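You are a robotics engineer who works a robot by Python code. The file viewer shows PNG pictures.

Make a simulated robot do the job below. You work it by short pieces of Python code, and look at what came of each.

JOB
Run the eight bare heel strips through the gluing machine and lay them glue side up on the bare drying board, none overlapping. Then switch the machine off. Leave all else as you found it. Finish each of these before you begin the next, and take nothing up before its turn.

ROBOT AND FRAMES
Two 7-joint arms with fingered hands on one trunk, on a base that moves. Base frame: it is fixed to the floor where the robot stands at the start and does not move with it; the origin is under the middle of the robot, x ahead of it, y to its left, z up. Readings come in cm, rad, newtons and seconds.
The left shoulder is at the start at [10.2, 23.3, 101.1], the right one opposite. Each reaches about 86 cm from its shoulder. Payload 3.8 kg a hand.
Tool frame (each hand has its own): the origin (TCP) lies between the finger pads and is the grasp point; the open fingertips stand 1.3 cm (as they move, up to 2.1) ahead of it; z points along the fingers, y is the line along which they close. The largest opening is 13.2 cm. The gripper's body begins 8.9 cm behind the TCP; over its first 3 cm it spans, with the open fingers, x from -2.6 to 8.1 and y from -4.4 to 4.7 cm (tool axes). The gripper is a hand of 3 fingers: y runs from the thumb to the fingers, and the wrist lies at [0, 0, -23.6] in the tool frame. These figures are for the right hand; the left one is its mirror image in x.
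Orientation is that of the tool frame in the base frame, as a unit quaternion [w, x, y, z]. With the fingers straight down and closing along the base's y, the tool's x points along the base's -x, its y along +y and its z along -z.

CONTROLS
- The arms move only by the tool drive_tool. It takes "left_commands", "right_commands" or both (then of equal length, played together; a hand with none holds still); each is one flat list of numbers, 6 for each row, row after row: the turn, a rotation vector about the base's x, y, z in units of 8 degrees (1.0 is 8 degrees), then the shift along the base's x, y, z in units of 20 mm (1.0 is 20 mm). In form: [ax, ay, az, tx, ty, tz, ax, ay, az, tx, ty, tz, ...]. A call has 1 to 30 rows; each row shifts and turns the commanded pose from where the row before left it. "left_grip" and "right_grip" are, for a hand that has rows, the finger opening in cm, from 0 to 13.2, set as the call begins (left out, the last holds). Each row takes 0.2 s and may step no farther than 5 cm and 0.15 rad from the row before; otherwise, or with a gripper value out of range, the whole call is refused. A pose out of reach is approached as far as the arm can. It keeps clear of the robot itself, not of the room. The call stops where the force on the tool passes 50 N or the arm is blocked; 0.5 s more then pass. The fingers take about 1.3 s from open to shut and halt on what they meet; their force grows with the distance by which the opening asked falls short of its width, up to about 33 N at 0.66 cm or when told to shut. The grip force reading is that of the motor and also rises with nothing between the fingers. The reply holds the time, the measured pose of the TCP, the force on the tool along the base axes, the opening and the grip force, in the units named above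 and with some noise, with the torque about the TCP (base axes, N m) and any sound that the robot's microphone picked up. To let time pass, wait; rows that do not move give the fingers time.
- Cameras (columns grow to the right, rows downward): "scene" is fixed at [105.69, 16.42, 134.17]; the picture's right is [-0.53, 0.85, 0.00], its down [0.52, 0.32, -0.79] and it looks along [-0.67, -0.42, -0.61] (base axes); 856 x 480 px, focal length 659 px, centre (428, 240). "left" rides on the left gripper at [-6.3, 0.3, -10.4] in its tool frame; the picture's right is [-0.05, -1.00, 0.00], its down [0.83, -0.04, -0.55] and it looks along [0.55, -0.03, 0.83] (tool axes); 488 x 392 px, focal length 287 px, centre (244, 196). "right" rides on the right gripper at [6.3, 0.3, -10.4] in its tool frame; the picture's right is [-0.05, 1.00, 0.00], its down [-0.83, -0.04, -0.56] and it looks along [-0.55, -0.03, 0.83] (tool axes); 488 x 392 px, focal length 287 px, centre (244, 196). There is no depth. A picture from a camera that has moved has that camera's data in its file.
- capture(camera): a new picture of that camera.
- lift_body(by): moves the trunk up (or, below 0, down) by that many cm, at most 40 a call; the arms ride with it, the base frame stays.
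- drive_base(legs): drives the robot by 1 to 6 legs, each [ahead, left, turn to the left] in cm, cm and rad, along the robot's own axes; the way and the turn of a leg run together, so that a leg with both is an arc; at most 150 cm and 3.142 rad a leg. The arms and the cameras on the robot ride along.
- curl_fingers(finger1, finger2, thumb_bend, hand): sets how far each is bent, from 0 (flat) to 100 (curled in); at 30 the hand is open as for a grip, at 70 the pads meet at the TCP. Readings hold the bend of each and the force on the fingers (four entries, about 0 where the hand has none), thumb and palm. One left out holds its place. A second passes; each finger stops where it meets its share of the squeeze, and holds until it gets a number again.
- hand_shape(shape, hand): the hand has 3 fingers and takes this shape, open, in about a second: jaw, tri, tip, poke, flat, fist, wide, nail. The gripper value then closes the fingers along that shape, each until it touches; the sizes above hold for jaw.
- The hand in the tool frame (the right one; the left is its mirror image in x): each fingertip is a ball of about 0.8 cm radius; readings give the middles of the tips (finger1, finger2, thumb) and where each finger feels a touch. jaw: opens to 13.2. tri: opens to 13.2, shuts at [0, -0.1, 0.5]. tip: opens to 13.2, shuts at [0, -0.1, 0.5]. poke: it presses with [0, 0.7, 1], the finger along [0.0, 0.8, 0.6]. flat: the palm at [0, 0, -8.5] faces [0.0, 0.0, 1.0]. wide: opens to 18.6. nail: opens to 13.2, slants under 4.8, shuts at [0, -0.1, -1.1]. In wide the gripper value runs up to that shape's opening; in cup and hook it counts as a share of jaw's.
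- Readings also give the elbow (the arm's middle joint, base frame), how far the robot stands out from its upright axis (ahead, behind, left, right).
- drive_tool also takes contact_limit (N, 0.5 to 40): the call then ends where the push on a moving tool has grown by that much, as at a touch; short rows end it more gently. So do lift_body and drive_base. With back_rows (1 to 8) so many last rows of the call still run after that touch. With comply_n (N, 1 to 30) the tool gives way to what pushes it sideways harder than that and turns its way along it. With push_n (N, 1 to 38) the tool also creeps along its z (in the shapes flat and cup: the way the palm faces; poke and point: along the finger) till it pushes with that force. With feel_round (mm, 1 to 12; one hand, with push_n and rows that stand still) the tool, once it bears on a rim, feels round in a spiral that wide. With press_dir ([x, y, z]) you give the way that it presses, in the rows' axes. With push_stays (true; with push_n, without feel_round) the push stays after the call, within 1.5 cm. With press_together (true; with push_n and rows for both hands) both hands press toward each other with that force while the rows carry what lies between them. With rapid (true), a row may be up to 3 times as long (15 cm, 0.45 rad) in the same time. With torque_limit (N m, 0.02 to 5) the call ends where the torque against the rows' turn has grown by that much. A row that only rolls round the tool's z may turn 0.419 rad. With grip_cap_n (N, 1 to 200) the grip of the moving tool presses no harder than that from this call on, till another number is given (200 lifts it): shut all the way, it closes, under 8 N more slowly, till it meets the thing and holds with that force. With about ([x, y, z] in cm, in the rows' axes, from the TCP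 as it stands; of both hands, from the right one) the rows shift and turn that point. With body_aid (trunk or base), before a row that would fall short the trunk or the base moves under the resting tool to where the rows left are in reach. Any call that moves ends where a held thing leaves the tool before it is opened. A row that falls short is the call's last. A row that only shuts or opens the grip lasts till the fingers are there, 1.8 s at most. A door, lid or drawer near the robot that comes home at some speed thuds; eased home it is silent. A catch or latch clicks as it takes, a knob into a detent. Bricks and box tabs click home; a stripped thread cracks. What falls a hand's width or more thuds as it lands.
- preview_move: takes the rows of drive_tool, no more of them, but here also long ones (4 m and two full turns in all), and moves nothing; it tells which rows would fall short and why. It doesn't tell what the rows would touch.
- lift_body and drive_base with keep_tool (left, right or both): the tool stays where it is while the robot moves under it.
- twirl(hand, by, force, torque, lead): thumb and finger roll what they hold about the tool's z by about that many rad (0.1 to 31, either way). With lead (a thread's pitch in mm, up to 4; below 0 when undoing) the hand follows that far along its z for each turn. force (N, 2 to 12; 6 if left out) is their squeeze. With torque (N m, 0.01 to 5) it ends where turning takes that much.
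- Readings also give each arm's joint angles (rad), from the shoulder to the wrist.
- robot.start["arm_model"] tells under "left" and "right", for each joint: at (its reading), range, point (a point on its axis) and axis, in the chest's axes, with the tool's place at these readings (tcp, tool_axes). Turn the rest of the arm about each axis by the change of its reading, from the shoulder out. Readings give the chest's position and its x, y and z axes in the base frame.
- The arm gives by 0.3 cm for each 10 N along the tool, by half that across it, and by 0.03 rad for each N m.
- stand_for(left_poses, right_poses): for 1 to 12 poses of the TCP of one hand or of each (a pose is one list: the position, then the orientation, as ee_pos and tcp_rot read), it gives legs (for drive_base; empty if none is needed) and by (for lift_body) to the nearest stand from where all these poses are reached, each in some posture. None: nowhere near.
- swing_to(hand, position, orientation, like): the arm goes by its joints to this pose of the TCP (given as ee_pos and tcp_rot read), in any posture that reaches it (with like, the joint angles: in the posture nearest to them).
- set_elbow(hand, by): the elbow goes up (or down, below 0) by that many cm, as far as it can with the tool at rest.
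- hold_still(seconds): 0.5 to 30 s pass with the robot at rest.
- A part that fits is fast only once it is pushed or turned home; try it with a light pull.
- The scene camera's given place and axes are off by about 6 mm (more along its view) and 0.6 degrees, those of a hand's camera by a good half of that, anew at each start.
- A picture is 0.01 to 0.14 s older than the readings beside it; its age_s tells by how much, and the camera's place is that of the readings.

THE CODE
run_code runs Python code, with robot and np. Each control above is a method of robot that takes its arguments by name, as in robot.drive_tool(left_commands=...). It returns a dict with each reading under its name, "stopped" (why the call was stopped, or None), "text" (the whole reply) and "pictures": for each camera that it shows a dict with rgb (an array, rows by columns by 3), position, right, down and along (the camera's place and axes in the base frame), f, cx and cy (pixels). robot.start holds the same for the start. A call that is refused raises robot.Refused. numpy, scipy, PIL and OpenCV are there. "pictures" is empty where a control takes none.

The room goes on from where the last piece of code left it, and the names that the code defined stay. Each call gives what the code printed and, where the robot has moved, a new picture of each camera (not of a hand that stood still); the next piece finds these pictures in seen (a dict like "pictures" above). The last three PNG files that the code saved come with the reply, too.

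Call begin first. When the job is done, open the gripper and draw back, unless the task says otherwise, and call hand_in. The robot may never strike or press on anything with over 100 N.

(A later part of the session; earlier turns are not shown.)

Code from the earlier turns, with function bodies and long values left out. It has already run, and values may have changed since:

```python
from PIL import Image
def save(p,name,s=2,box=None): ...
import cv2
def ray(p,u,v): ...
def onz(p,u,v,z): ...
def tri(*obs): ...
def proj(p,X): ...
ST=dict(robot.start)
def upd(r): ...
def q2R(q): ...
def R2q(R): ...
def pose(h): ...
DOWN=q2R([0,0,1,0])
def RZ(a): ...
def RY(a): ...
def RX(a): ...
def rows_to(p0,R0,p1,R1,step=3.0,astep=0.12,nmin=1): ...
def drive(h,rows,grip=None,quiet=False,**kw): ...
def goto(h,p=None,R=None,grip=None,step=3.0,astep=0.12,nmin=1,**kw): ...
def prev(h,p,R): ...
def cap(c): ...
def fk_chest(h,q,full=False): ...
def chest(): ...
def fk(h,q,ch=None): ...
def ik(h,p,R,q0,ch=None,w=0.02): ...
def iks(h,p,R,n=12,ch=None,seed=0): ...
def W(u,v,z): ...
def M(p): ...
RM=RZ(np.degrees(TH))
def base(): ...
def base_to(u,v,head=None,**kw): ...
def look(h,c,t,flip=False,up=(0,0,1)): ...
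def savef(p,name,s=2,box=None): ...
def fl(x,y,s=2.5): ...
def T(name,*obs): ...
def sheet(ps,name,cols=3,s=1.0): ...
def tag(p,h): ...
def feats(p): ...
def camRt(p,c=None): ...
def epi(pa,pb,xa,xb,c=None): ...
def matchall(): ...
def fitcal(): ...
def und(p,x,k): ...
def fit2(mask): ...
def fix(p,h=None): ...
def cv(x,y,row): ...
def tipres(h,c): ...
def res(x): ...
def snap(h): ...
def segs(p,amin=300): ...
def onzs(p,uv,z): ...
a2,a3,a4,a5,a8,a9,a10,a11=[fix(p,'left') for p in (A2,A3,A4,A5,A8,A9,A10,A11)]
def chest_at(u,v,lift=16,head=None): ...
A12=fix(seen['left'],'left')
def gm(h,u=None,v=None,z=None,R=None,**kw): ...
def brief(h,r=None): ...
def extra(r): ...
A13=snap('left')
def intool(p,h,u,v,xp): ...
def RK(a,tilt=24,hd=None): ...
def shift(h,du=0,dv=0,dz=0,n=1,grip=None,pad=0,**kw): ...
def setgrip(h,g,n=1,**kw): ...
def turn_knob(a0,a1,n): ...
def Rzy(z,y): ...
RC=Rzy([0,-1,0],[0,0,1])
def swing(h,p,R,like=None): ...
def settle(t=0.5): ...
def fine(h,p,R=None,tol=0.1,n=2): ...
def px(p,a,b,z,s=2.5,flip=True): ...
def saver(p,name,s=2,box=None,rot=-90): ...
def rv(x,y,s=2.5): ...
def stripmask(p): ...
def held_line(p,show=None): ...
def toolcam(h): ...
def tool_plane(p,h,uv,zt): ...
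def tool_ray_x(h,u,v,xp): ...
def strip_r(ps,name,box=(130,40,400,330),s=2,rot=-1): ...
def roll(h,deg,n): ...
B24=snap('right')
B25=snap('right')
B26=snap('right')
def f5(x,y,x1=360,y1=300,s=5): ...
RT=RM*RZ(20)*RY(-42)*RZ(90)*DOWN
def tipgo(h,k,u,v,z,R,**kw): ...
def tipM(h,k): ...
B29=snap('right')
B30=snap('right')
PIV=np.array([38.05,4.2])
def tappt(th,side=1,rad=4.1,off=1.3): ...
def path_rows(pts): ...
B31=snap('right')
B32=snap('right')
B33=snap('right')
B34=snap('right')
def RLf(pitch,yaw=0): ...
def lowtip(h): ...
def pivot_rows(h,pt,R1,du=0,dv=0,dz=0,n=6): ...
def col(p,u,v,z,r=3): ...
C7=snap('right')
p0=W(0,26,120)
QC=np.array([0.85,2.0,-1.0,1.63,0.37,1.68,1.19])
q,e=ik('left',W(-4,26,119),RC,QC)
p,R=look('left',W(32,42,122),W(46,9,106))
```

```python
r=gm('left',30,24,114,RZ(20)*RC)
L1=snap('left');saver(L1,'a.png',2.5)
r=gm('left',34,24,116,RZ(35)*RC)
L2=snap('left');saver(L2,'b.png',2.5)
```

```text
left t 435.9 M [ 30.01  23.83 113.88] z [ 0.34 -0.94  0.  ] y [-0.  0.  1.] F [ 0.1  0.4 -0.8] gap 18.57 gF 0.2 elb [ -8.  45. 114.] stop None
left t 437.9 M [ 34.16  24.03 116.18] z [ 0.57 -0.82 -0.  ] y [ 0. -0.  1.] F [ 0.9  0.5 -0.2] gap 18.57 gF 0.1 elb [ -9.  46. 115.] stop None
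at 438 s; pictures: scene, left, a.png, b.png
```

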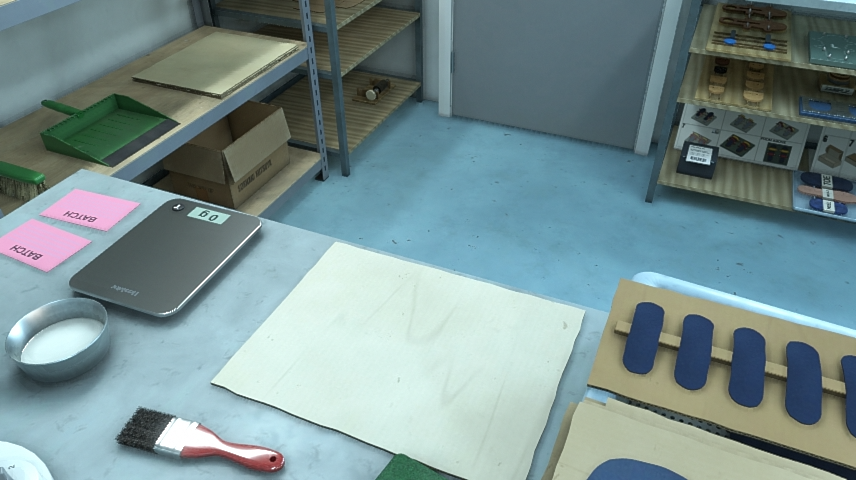

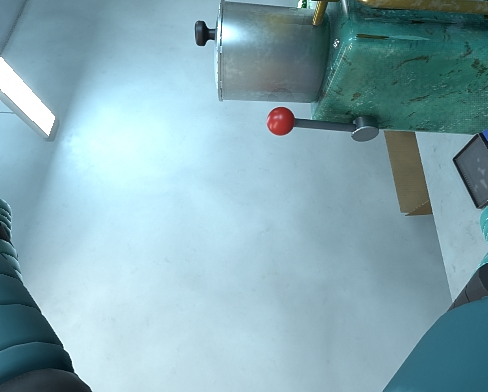

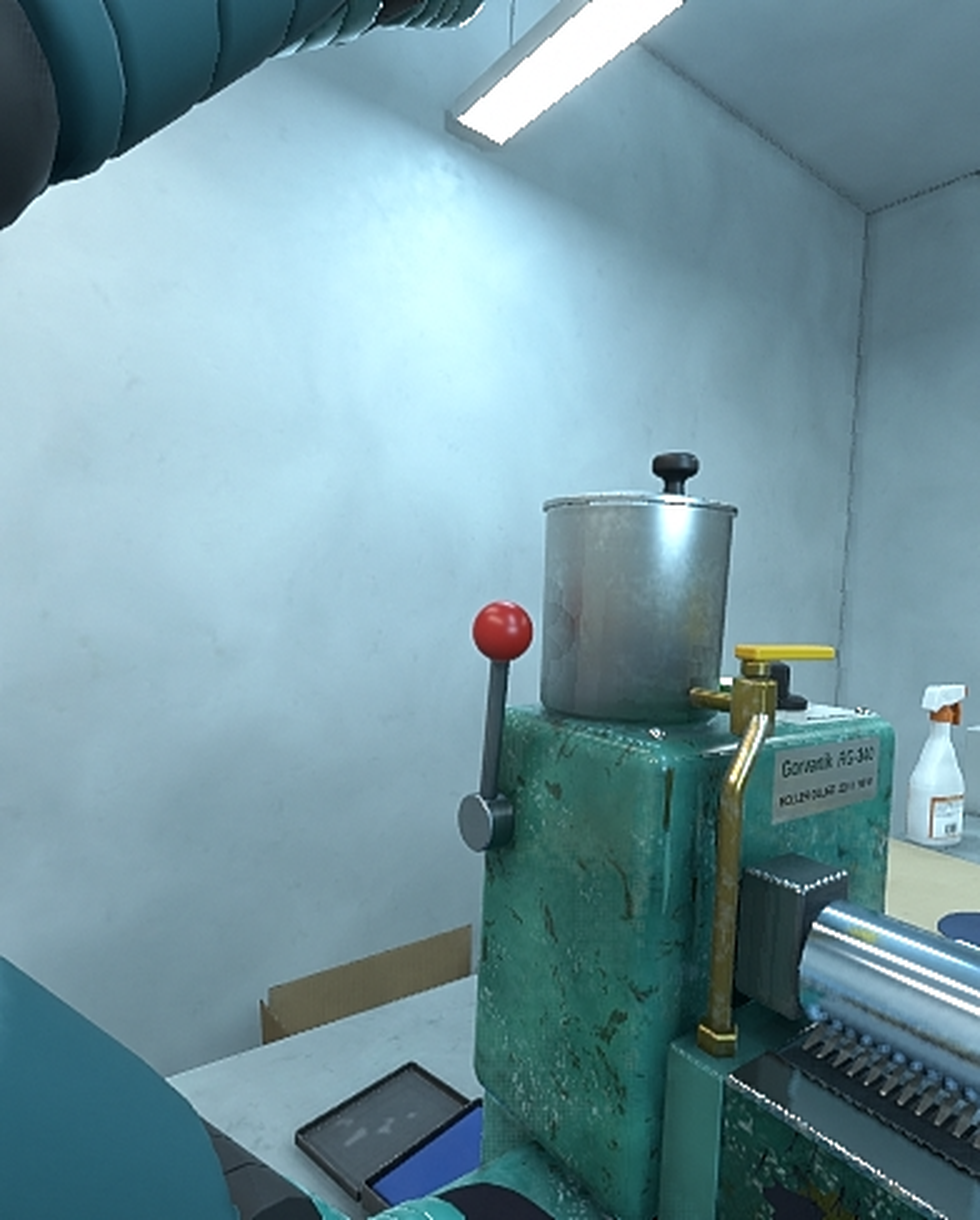

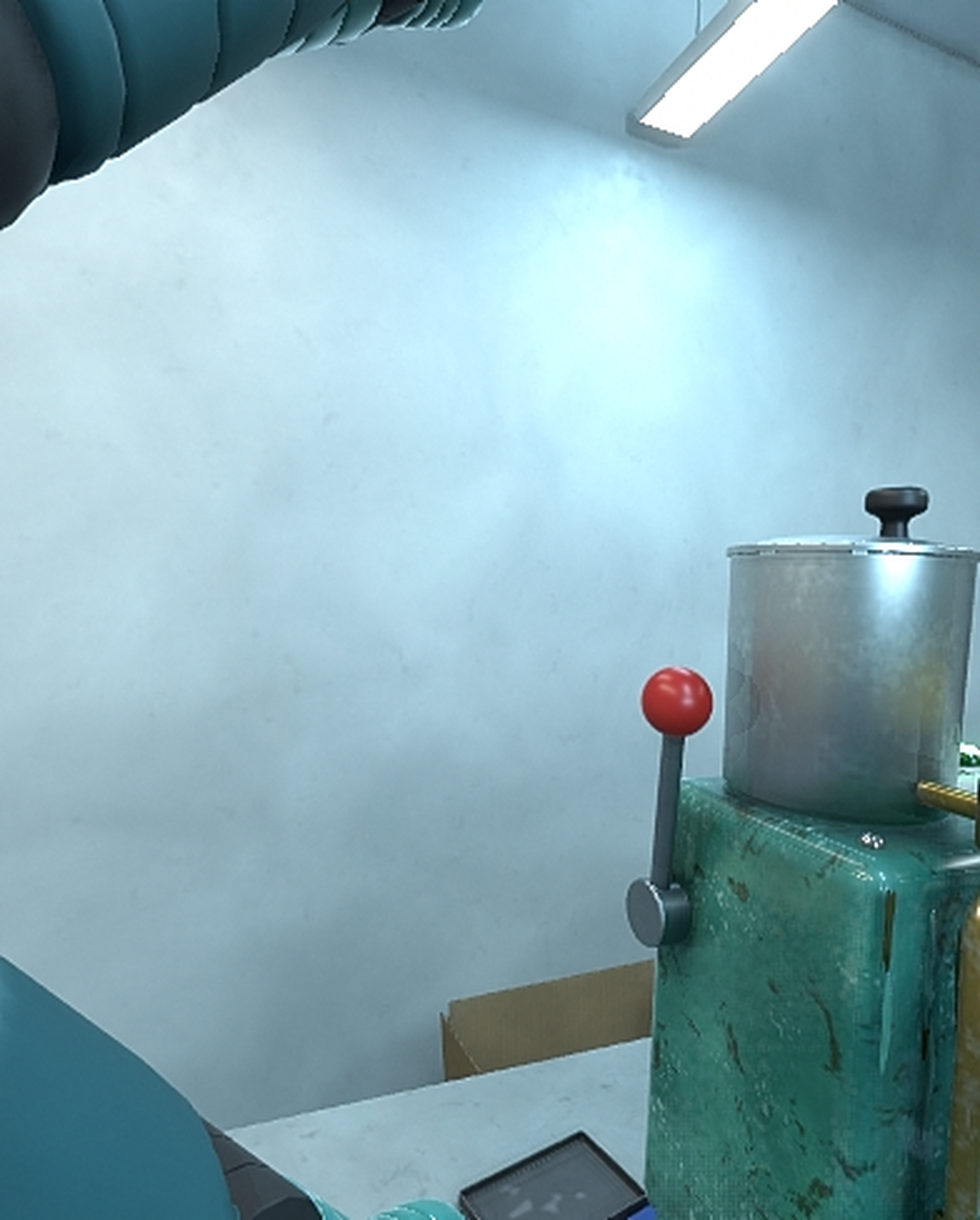

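```python
def yellow(p):
    a=np.asarray(p['rgb']).astype(int);return ((a[...,0]>150)&(a[...,1]>110)&(a[...,2]<0.45*a[...,1]+15)).astype(np.uint8)
ims=[]
cor=np.array([[u,v,z] for u in (37.55,38.6) for v in (-0.85,5.0) for z in (112.0,112.6)])
for p in (B29,B30,B31,B32,B33,B34):
    s=4;im=cv2.resize(np.asarray(p['rgb']).astype(np.uint8),None,fx=s,fy=s,interpolation=cv2.INTER_CUBIC)
    pts=np.array([proj(p,W(*c)) for c in cor])*s
    hull=cv2.convexHull(pts.astype(np.int32));cv2.polylines(im,[hull],True,(255,0,0),1)
    c=pts.mean(0).astype(int);x0=np.clip(c[0]-200,0,488*s-400);y0=np.clip(c[1]-250,0,392*s-500)
    ims.append(im[y0:y0+500,x0:x0+400])
Image.fromarray(np.vstack([np.hstack(ims[:3]),np.hstack(ims[3:])])).save('a.png')
T('ball',(L1,*rv(502,630)),(L2,*rv(677,702)),(B26,*f5(335,330)),(B25,*f5(454,296)))
T('hub',(L1,*rv(476,822)),(L2,*rv(645,912)),(a9,128/2.5,333/2.5))
```

```text
ball [ 46.6   11.46 112.31] [0.05, 0.07, 0.28, 0.2]
hub [ 49.69  10.09 102.51] [0.16, 0.22, 0.38]
at 438 s; pictures: a.png
```

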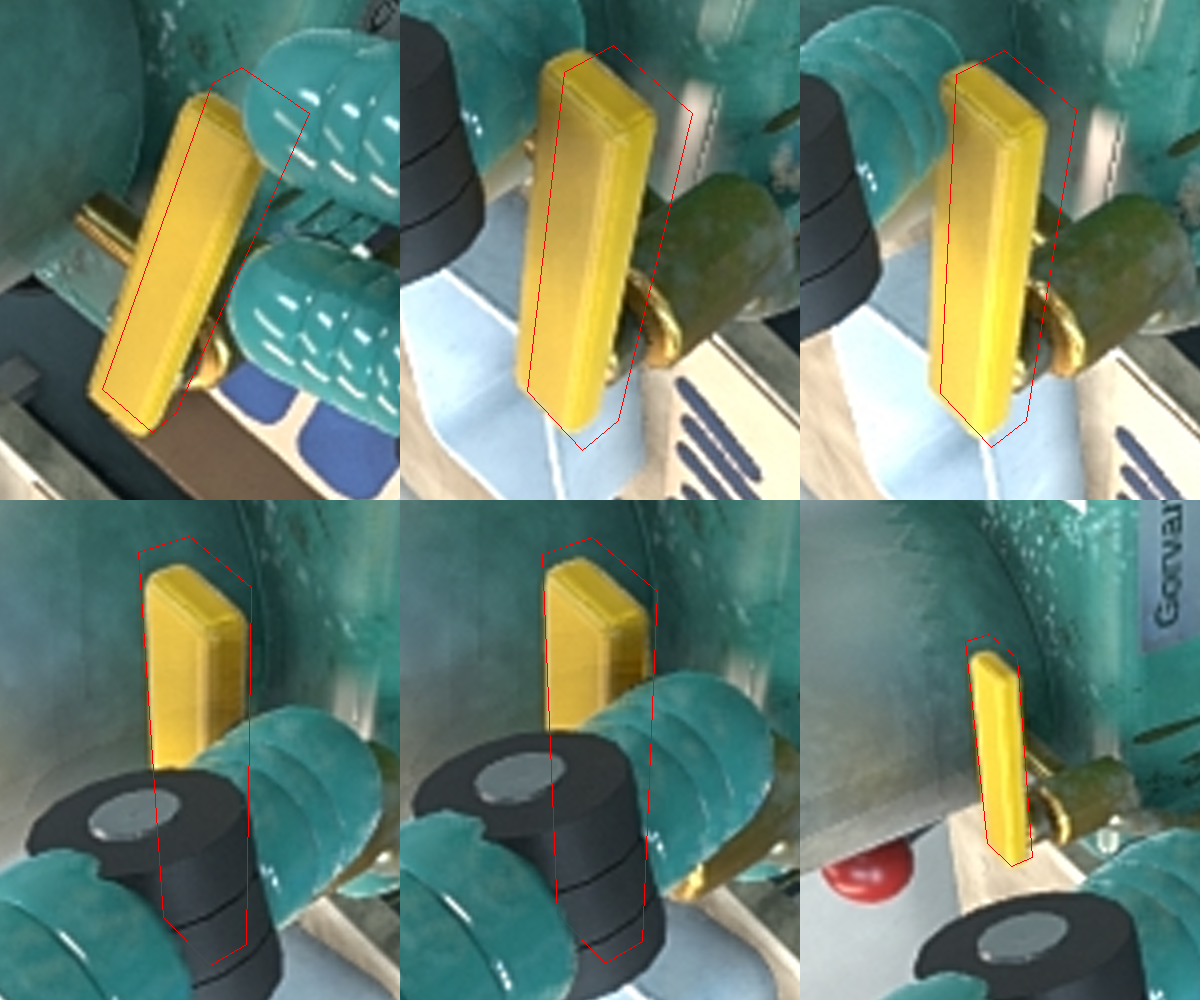

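```python
r=gm('right',4,-38,112)
r=gm('left',18,24,124,RZ(35)*RC)
r=upd(robot.hand_shape(shape='jaw',hand='left'));r=drive('left',[[0]*6]*3,grip=6)
r=base_to(-32,-22)
r=gm('left',22,0,126,RM*RY(-45)*DOWN)
print(ST['left_joint angles'])
r=gm('left',28.11,-8.2,122.19,RM*RY(-45)*DOWN)
fine('left',W(28.11,-8.2,122.19),RM*RY(-45)*DOWN)
L3=snap('left')
def handle_angle(p):
    m=yellow(p);n,lab,st,ce=cv2.connectedComponentsWithStats(cv2.morphologyEx(m,cv2.MORPH_OPEN,np.ones((3,3),np.uint8)))
    c=proj(p,W(37.5,3,112.4));k=1+np.argmin([np.linalg.norm(ce[i]-c) if st[i,4]>150 else 1e3 for i in range(1,n)])
    ys,xs=np.nonzero(lab==k);X=onzs(p,np.c_[xs+.5,ys+.5],112.5)[:,:2]
    w,vv=np.linalg.eigh(np.cov(X.T));d=vv[:,1];mid=X.mean(0)
    if d@(mid-PIV)<0:d=-d
    return round(float(np.degrees(np.arctan2(-d[0],-d[1]))),1),mid
print(handle_angle(A13),handle_angle(L3),handle_angle(A12))
strip_r([A13,L3],'a.png',(50,30,220,140),5,0)
```

```text
right t 441.5 M [  4.01 -38.25 112.01] z [ 0.  0. -1.] y [-0.71  0.71  0.  ] F [1.  0.2 0. ] gap 18.62 gF 0.0 elb [-19. -57. 132.] stop None
left t 443.4 M [ 18.07  24.16 123.95] z [ 0.58 -0.82 -0.  ] y [-0. -0.  1.] F [0.7 0.1 1. ] gap 18.57 gF 0.1 elb [-25.  49. 129.] stop None
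left t 446.6 M [ 18.02  24.15 123.97] z [ 0.58 -0.82 -0.  ] y [-0. -0.  1.] F [ 0.1 -0.5 -0.8] gap 5.9 gF 0.1 elb [-24.  49. 129.] stop None
base [-32.1  -22.41   0.  ] 0.136 stop None t 449.4
left t 456.7 M [ 22.02   0.11 126.05] z [ 0.71  0.   -0.71] y [-0.  1. -0.] F [-0.2 -0.1 -1. ] gap 5.91 gF 0.0 elb [-14.  22. 136.] stop None
[-0.648, 2.443, 1.445, 1.735, 1.6, -1.264, 2.548]
   >> left hand out of reach, approached as far as the arm can: row 2 (row 2: joint 2 at its end (1 is at the shoulder); short by 0.7 cm and 0.0 rad)
left t 457.6 M [ 24.55  -3.28 124.44] z [ 0.71  0.   -0.71] y [-0.  1. -0.] F [-0.7  0.2  0. ] gap 5.91 gF 0.1 elb [-11.  19. 135.] stop None
left t 460.0 M [ 24.31  -3.33 124.5 ] z [ 0.71 -0.   -0.71] y [-0.  1. -0.] F [-0.6 -0.2  0.3] gap 5.91 gF 0.1 elb [-11.  19. 135.] stop None
(-0.3, array([37.99,  2.13])) (2.2, array([37.84,  2.12])) (0.6, array([37.81,  2.07]))
at 460 s; pictures: scene, right, left, a.png
```

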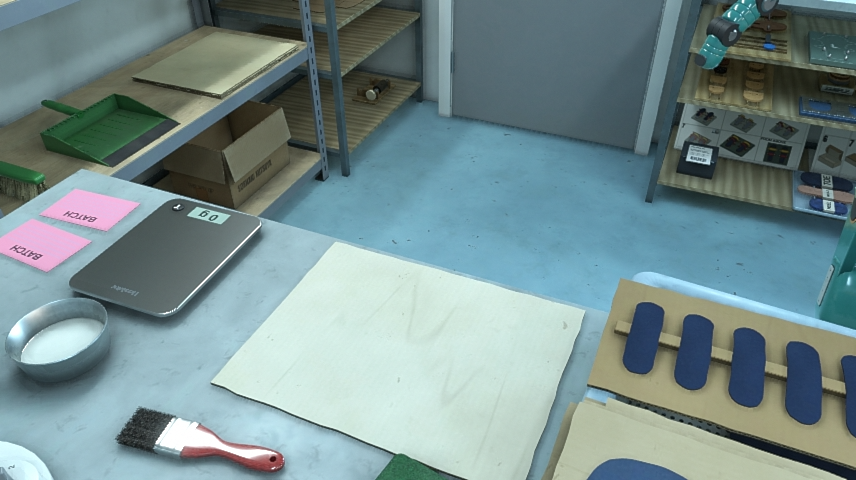

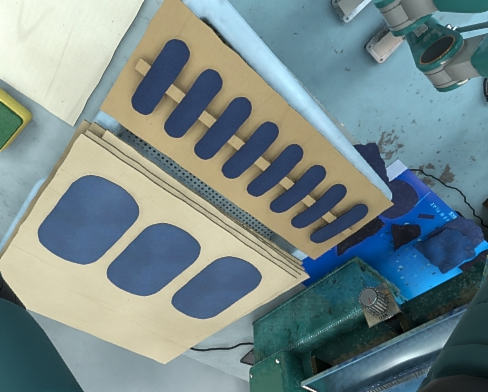

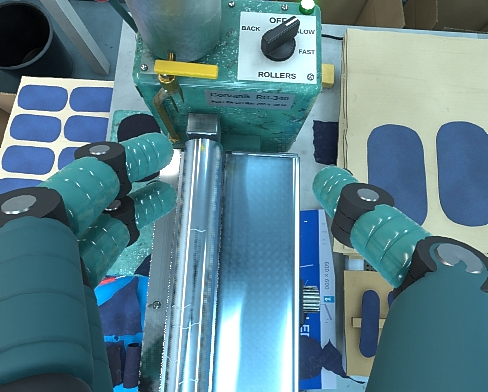

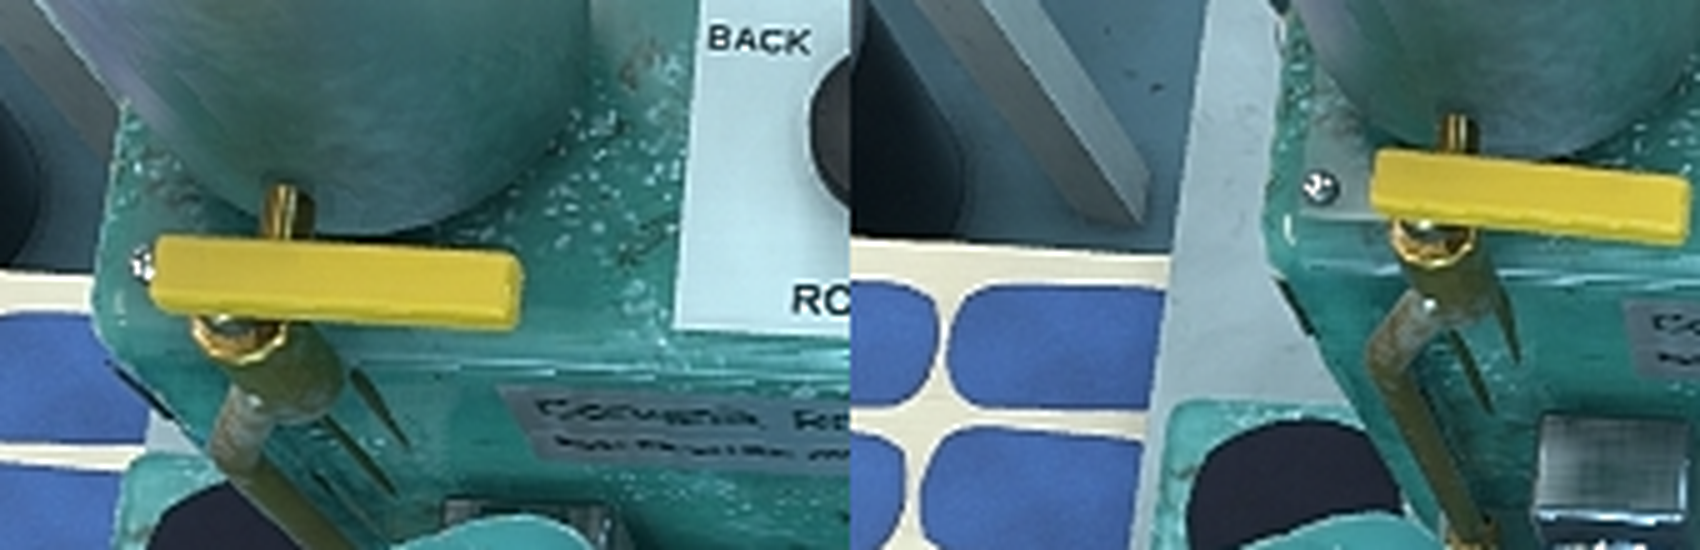

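```python
r=gm('left',8,8,126,grip=4)
q,e=ik('left',W(0,14,122),RC,QC)
r=swing('left',W(0,14,122),RC,q)
r=upd(robot.hand_shape(shape='jaw',hand='right'))
r=gm('right',6,-30,120,RT,grip=3.5)
r=base_to(-29,-8)
r=tipgo('right',2,39.8,0.0,118,RT);settle()
print([tipM('right',k) for k in range(3)],ST['right_joint angles'])
r=tipgo('right',2,39.8,0.0,111.7,RT,step=0.5,contact_limit=4);settle()
print([tipM('right',k) for k in range(3)])
B35=snap('right');strip_r([B35],'a.png',(100,40,400,330),3)
```

```text
left t 464.0 M [  8.31   8.07 125.79] z [ 0.71 -0.   -0.7 ] y [-0.  1. -0.] F [ 0.  -0.4  0. ] gap 3.99 gF 0.2 elb [-24.  30. 131.] stop None
left t 469.0 M [  0.1   13.96 122.14] z [ 0. -1. -0.] y [-0. -0.  1.] F [0.2 0.5 0.2] gap 4.01 gF 0.1 elb [-28.  31. 131.] stop None
   q [0.822, 2.11, -0.967, 1.679, 0.433, 1.698, 1.229]
right t 473.0 M [  6.02 -29.88 120.27] z [ 0.63  0.24 -0.74] y [-0.7  -0.25 -0.67] F [ 0.6 -0.6  0. ] gap 3.47 gF 0.1 elb [-13. -65. 141.] stop None
base [-28.86  -7.72   0.  ] 0.138 stop None t 475.4
right t 478.1 M [ 37.84  -0.72 116.71] z [ 0.63  0.23 -0.74] y [-0.7  -0.26 -0.67] F [ 0.7 -0.4  0.1] gap 3.49 gF 0.0 elb [  4. -29. 133.] stop None
[array([ 36.78,  -2.47, 114.6 ]), array([ 35.94,  -0.17, 114.64]), array([ 39.83,   0.03, 118.12])] [2.274, 0.546, -1.676, 1.122, 1.656, -0.974, -2.349]
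right t 481.7 M [ 37.9   -0.71 110.31] z [ 0.63  0.23 -0.75] y [-0.7  -0.25 -0.67] F [0.5 0.  0.4] gap 3.49 gF 0.1 elb [  5. -30. 131.] stop None
[array([ 36.87,  -2.44, 108.26]), array([ 36.04,  -0.14, 108.3 ]), array([ 39.94,   0.05, 111.77])]
at 482 s; pictures: scene, right, left, a.png
```

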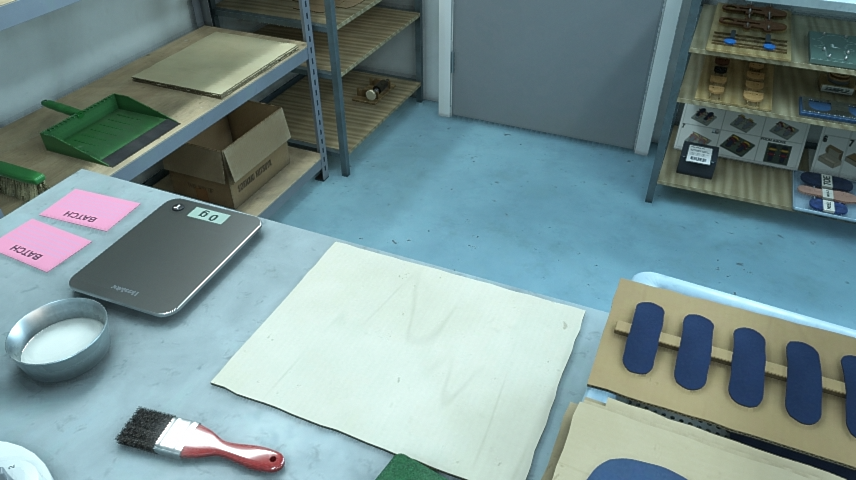

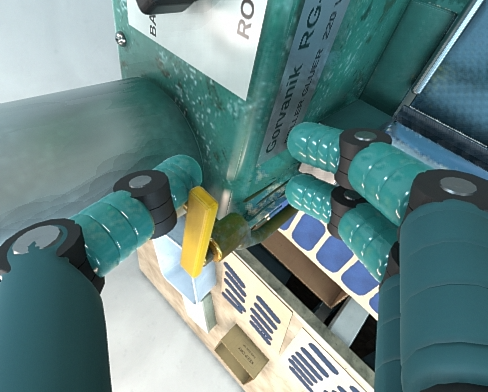

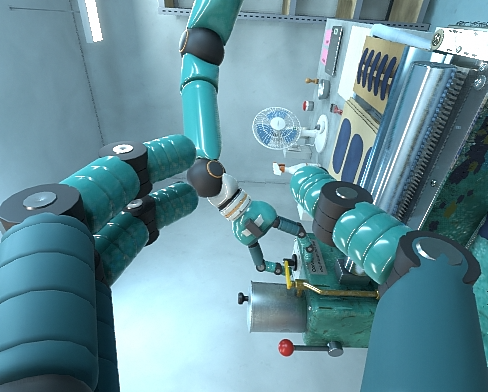

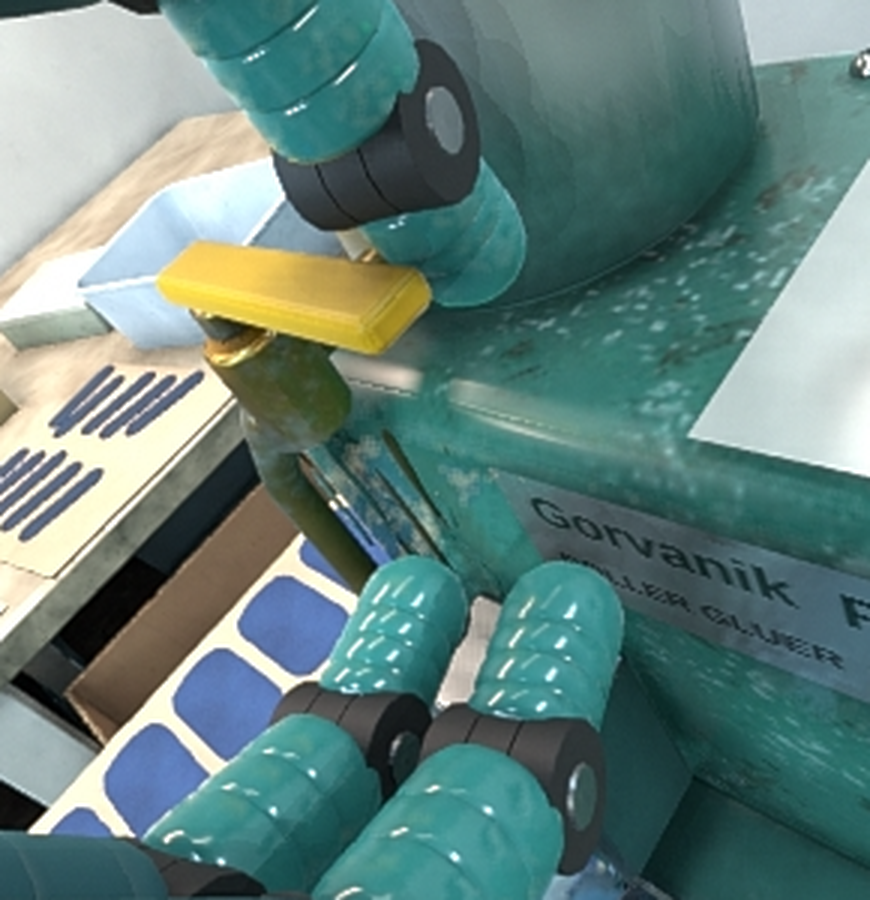

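```python
pts=[tipM('right',2)]+[np.r_[tappt(t,rad=3.9),111.7] for t in np.arange(0,46,3)]
r=drive('right',path_rows(pts),contact_limit=23)
print(tipM('right',2),ST['right_finger forces'],ST['right_fingertips'])
B36=snap('right');L4=snap('left')
strip_r([B36],'a.png',(100,40,400,330),3)
```

```text
right t 488.2 M [ 35.    -0.94 110.38] z [ 0.63  0.22 -0.75] y [-0.71 -0.24 -0.67] F [13.6 -6.7  4. ] gap 3.2 gF 0.1 elb [  5. -31. 133.] stop None
[ 36.68  -0.36 111.61] [0.0, 0.0, 0.1, 0.1, 15.8, 0.1] [[1.28, 2.53, 0.52], [-1.17, 2.5, 0.49], [-0.01, -2.14, 0.27]]
at 489 s; pictures: scene, right, a.png
```

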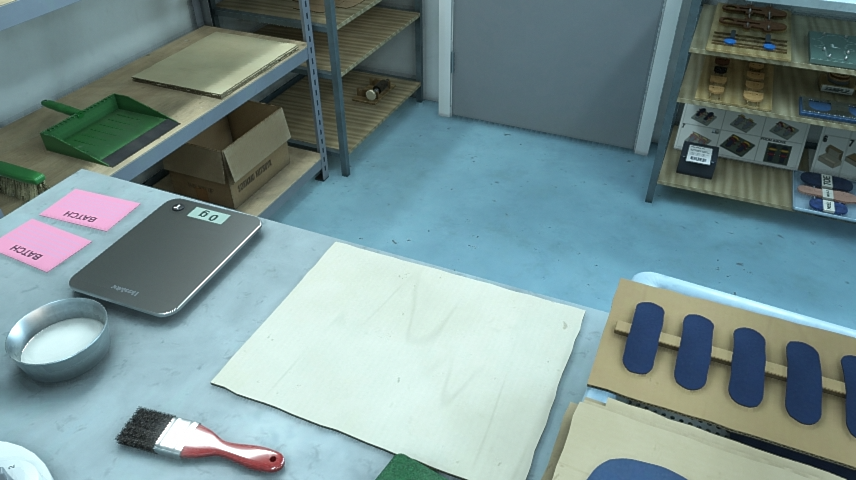

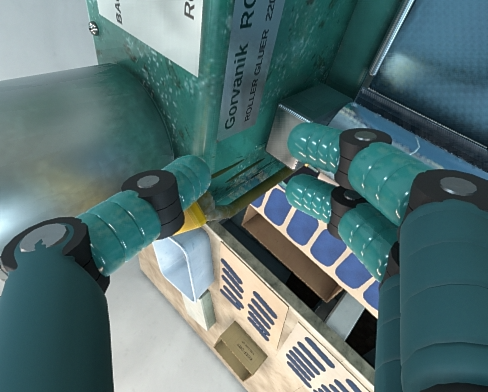

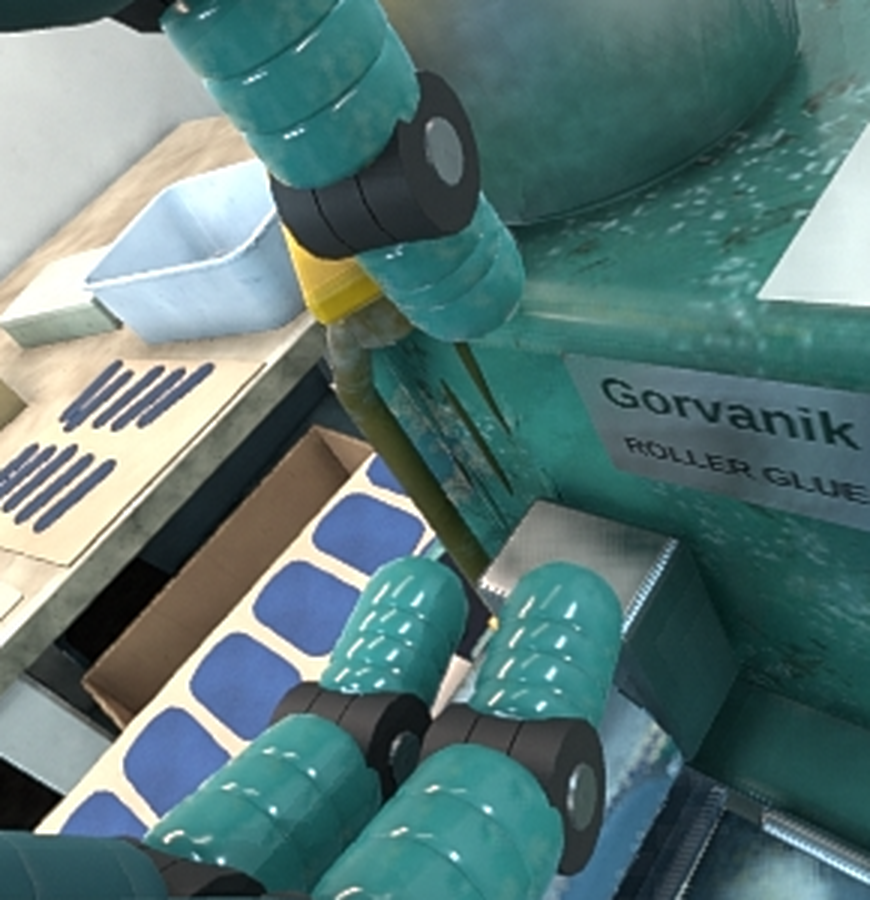

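```python
pts=[np.r_[tappt(45,rad=3.9),111.7]]+[np.r_[tappt(t,rad=max(3.4,3.9-(t-45)*0.04)),111.7] for t in np.arange(48,97,3)]
r=drive('right',path_rows(pts),contact_limit=23)
print(tipM('right',2),ST['right_finger forces'],ST['right_fingertips'])
B37=snap('right');L5=snap('left')
strip_r([B37],'a.png',(100,40,400,330),3);saver(L5,'b.png',5,(220,190,400,330))
```

```text
right t 494.4 M [ 33.04   1.06 110.41] z [ 0.63  0.21 -0.74] y [-0.71 -0.23 -0.67] F [  4.8 -19.2   2.8] gap 3.41 gF 0.1 elb [  4. -30. 133.] stop None
[ 35.05   1.66 111.78] [0.0, 0.1, 0.0, 0.0, 19.6, 0.1] [[1.28, 2.53, 0.52], [-1.17, 2.5, 0.49], [0.05, -2.48, 0.38]]
at 495 s; pictures: scene, right, a.png, b.png
```

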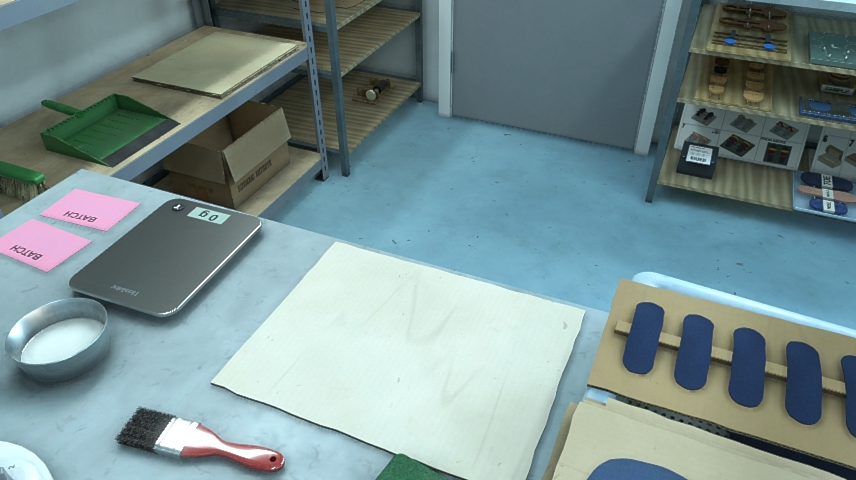

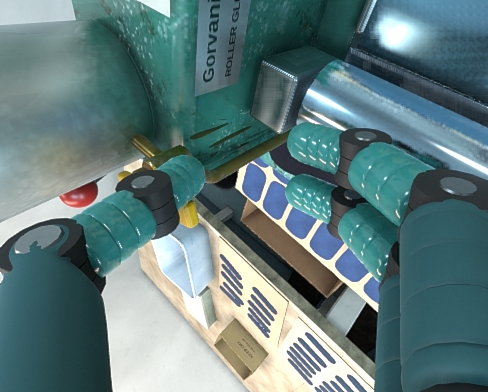

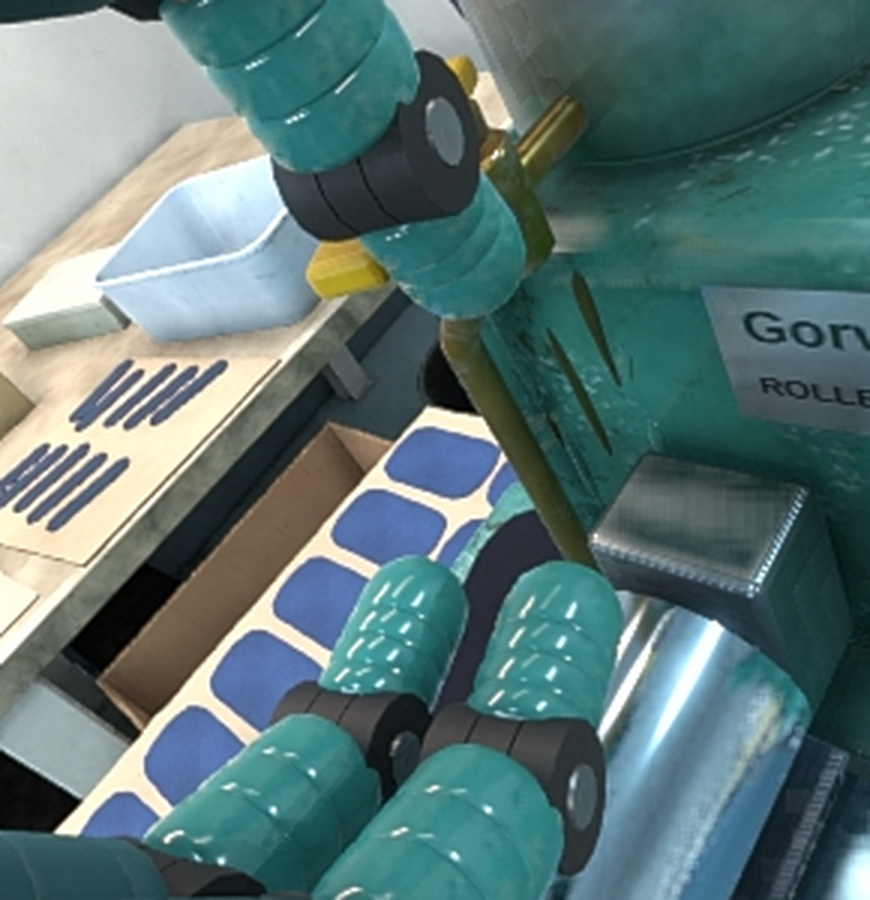

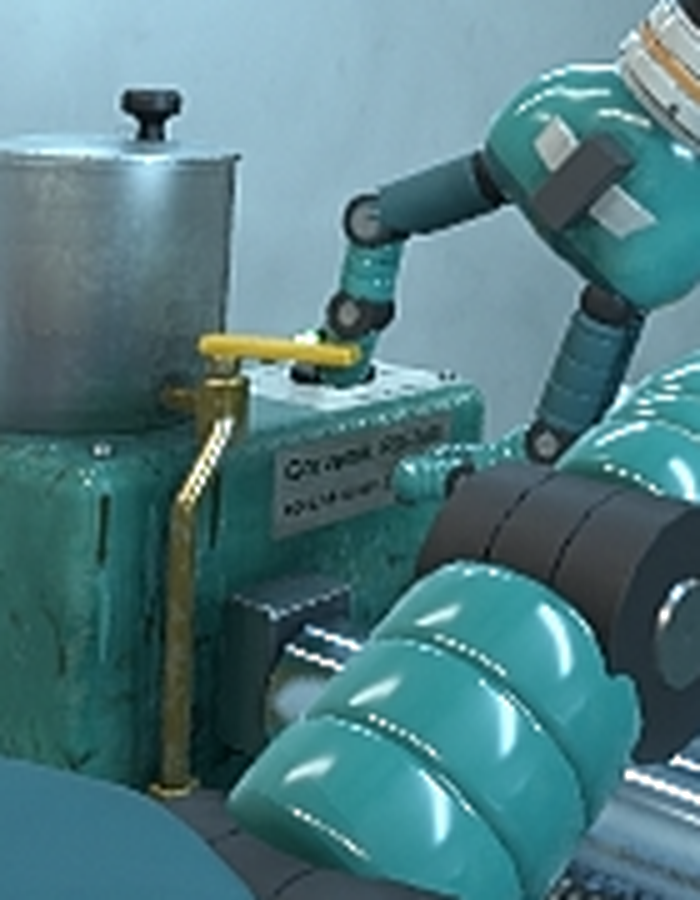

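```python
r=shift('right',dv=1.0,du=-0.5,n=6,contact_limit=8)
print(tipM('right',2))
r=shift('right',dv=-3.0,n=3)
r=shift('right',du=-8,dv=-3,dz=5,n=4)
B38=snap('right');L6=snap('left')
r=gm('right',18,-8,112,RM*RX(20)*RZ(90)*DOWN,grip=13.2)
B39=snap('right')
saver(L6,'a.png',4,(220,30,488,330));savef(B39,'b.png',2.5);saver(B38,'c.png',2)
```

```text
right t 498.3 M [ 32.41   1.95 110.32] z [ 0.63  0.21 -0.74] y [-0.71 -0.23 -0.67] F [  0.1 -20.7   0.7] gap 3.4 gF 0.1 elb [  4. -29. 133.] stop None
[ 34.51   2.63 111.79]
right t 499.5 M [ 31.94   0.41 110.25] z [ 0.63  0.23 -0.74] y [-0.7  -0.25 -0.67] F [0.9 0.4 0.4] gap 3.63 gF 0.0 elb [  4. -31. 134.] stop None
right t 500.8 M [ 23.99  -2.76 115.25] z [ 0.63  0.23 -0.74] y [-0.7  -0.25 -0.67] F [-0.3  0.3  0.4] gap 3.55 gF 0.2 elb [  0. -36. 139.] stop None
right t 503.0 M [ 17.84  -7.86 112.08] z [-0.    0.34 -0.94] y [-1. -0.  0.] F [ 0.2 -0.3 -0.4] gap 13.17 gF 0.2 elb [  2. -41. 134.] stop None
at 503 s; pictures: scene, right, a.png, b.png, c.png
```

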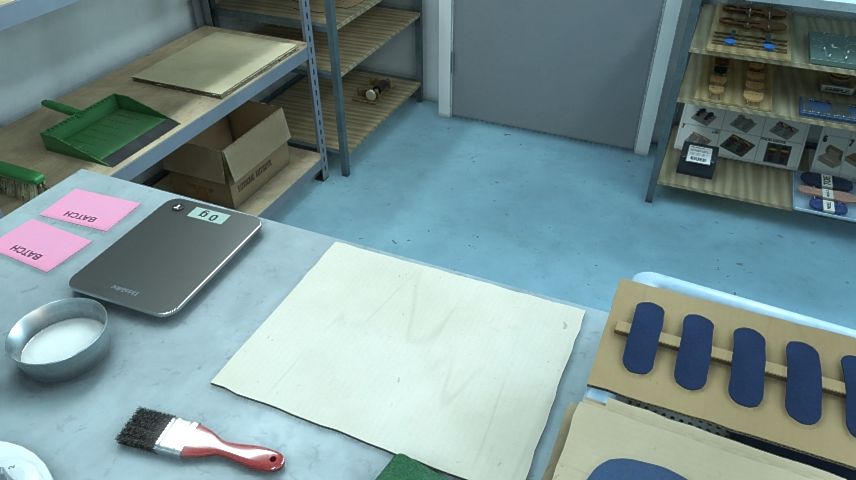

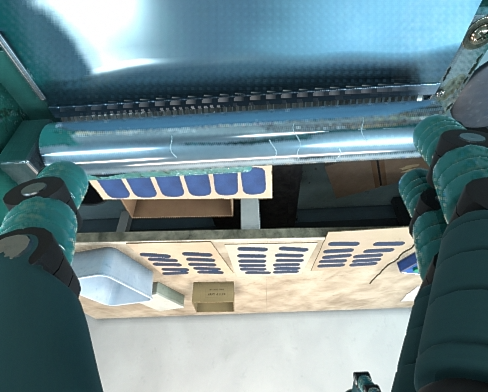

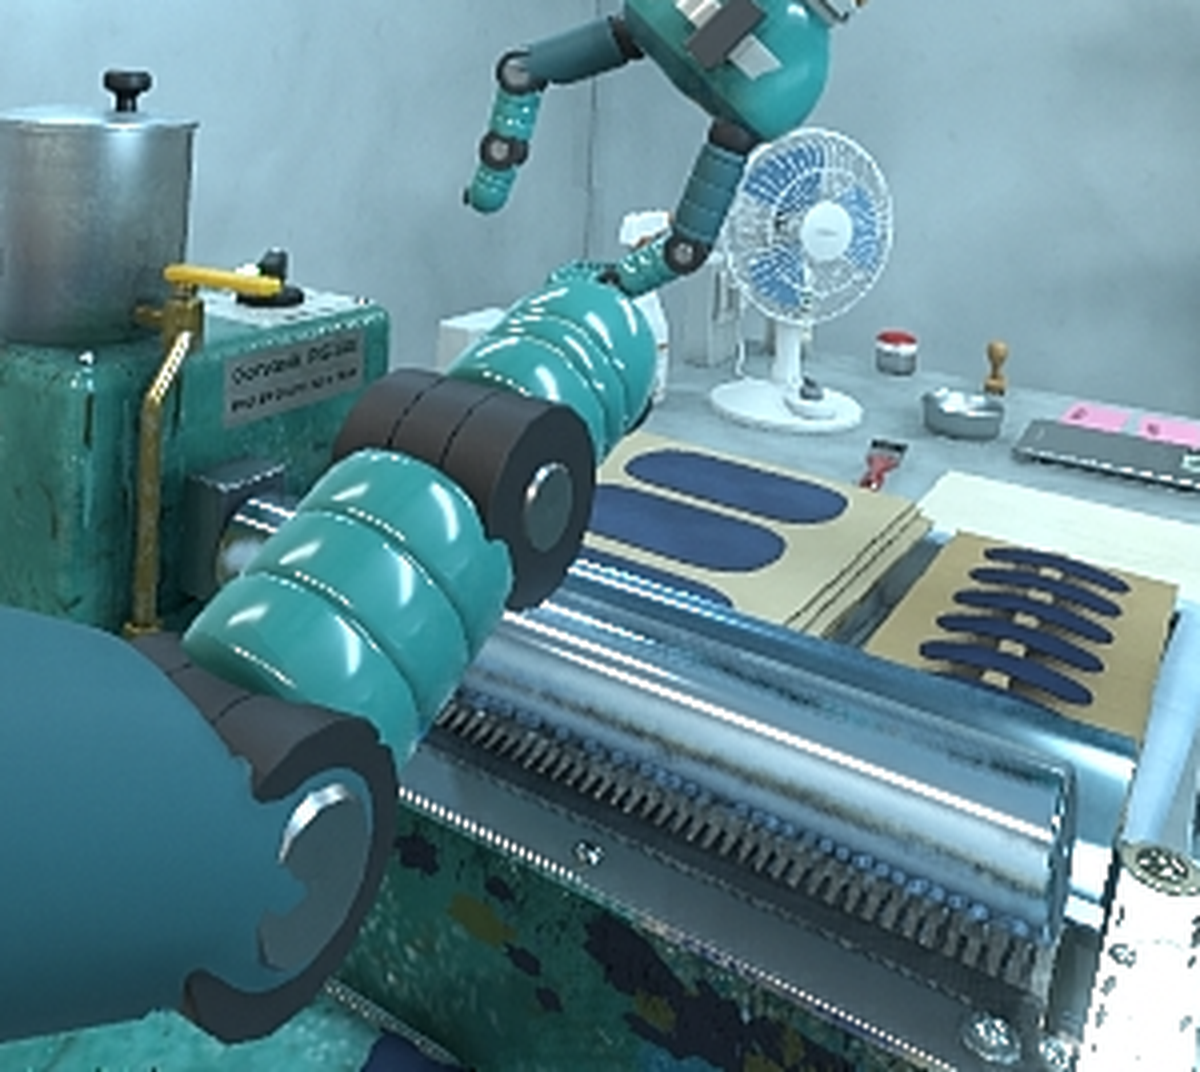

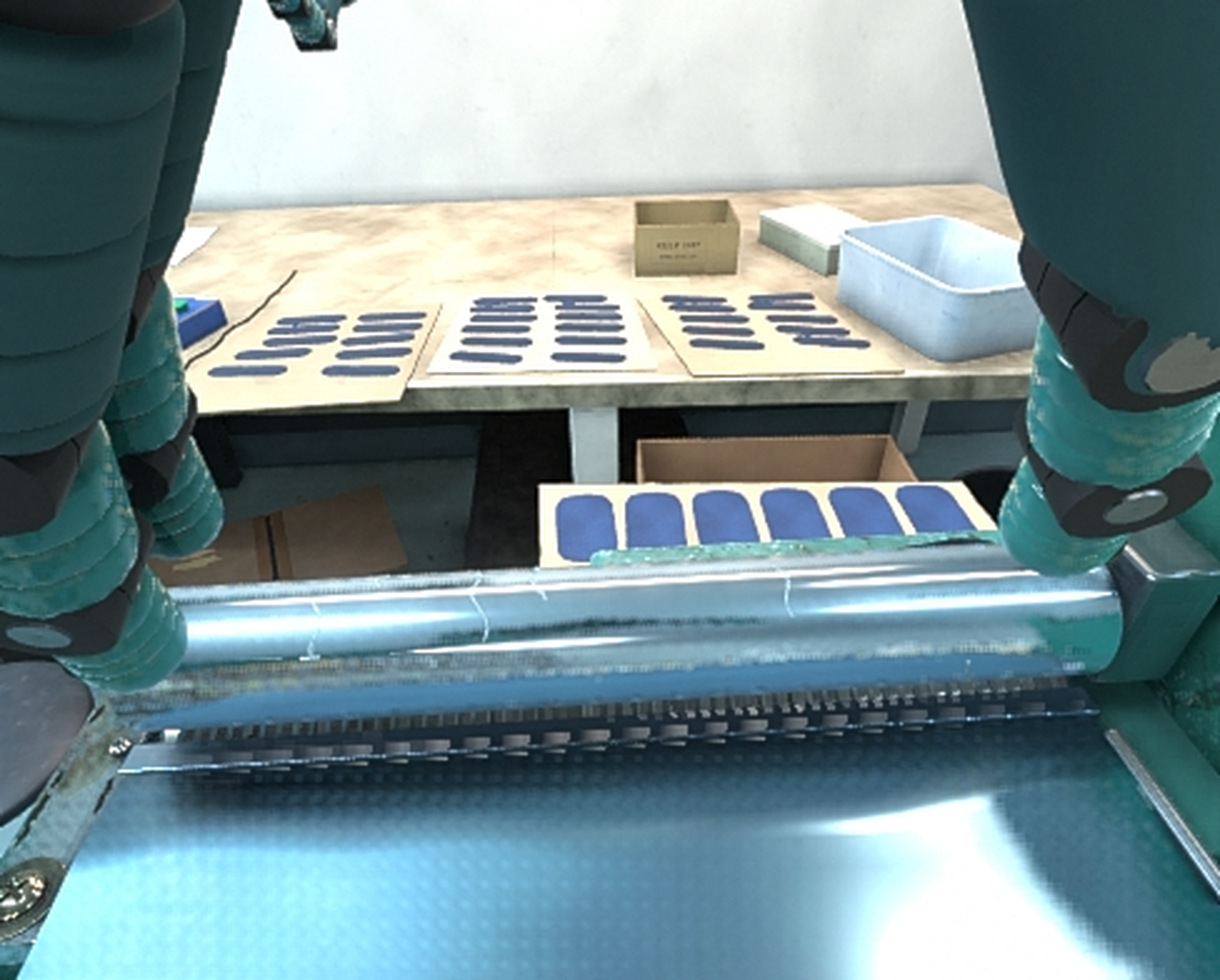

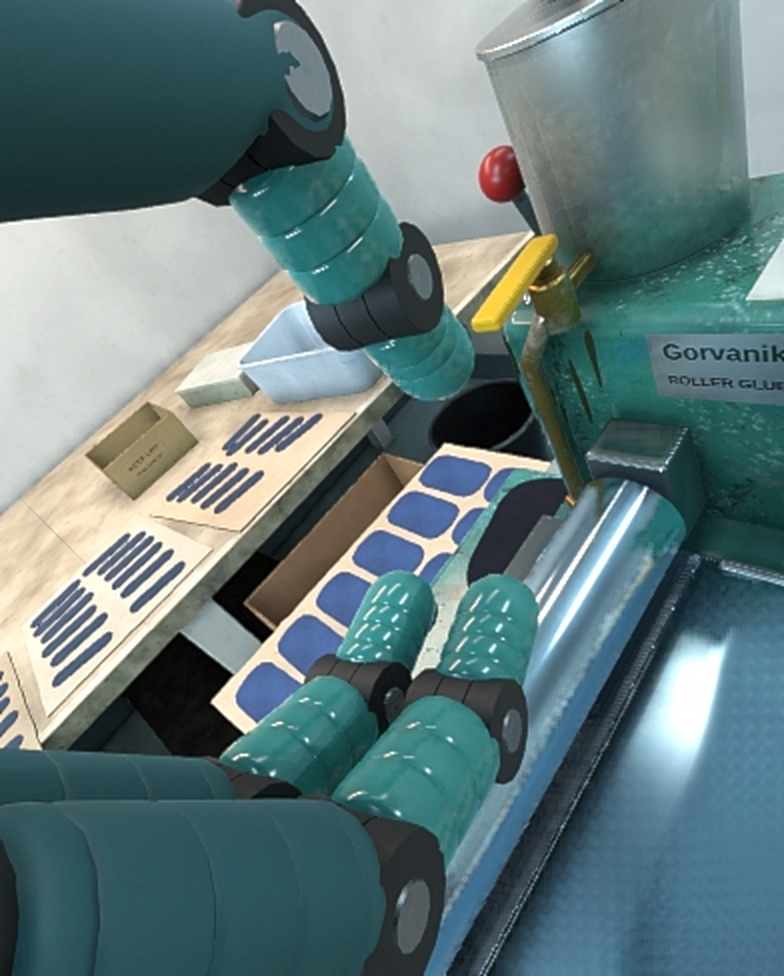

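```python
r=gm('right',12,-10,114,RM*RZ(90)*DOWN)
r=base_to(-37,-13)
p2,R2=look('right',W(0.8,-2,119),W(0.8,3.5,97),flip=True)
r=goto('right',p2+[0,0,3],R2);r=goto('right',p2,R2)
D=[B24,snap('right')]
settle(8);D.append(snap('right'))
strip_r(D,'a.png',(200,110,290,255),6,2)
```

```text
right t 506.2 M [ 12.24 -10.11 114.11] z [ 0.01  0.01 -1.  ] y [-1.    0.01 -0.01] F [-0.4  0.8 -0.1] gap 13.17 gF 0.1 elb [  0. -38. 139.] stop None
base [-36.93 -12.96   0.  ] 0.134 stop None t 508.0
right t 509.7 M [  1.18   0.62 110.08] z [-0.   -0.34 -0.94] y [-1.   -0.04  0.02] F [ 0.2  0.6 -0.1] gap 13.17 gF 0.1 elb [ -9. -19. 134.] stop None
right t 510.4 M [  0.78   0.64 107.18] z [-0.   -0.34 -0.94] y [-1.   -0.04  0.02] F [-0.  -0.1 -0.5] gap 13.17 gF 0.0 elb [ -9. -20. 133.] stop None
at 519 s; pictures: scene, right, left, a.png
```

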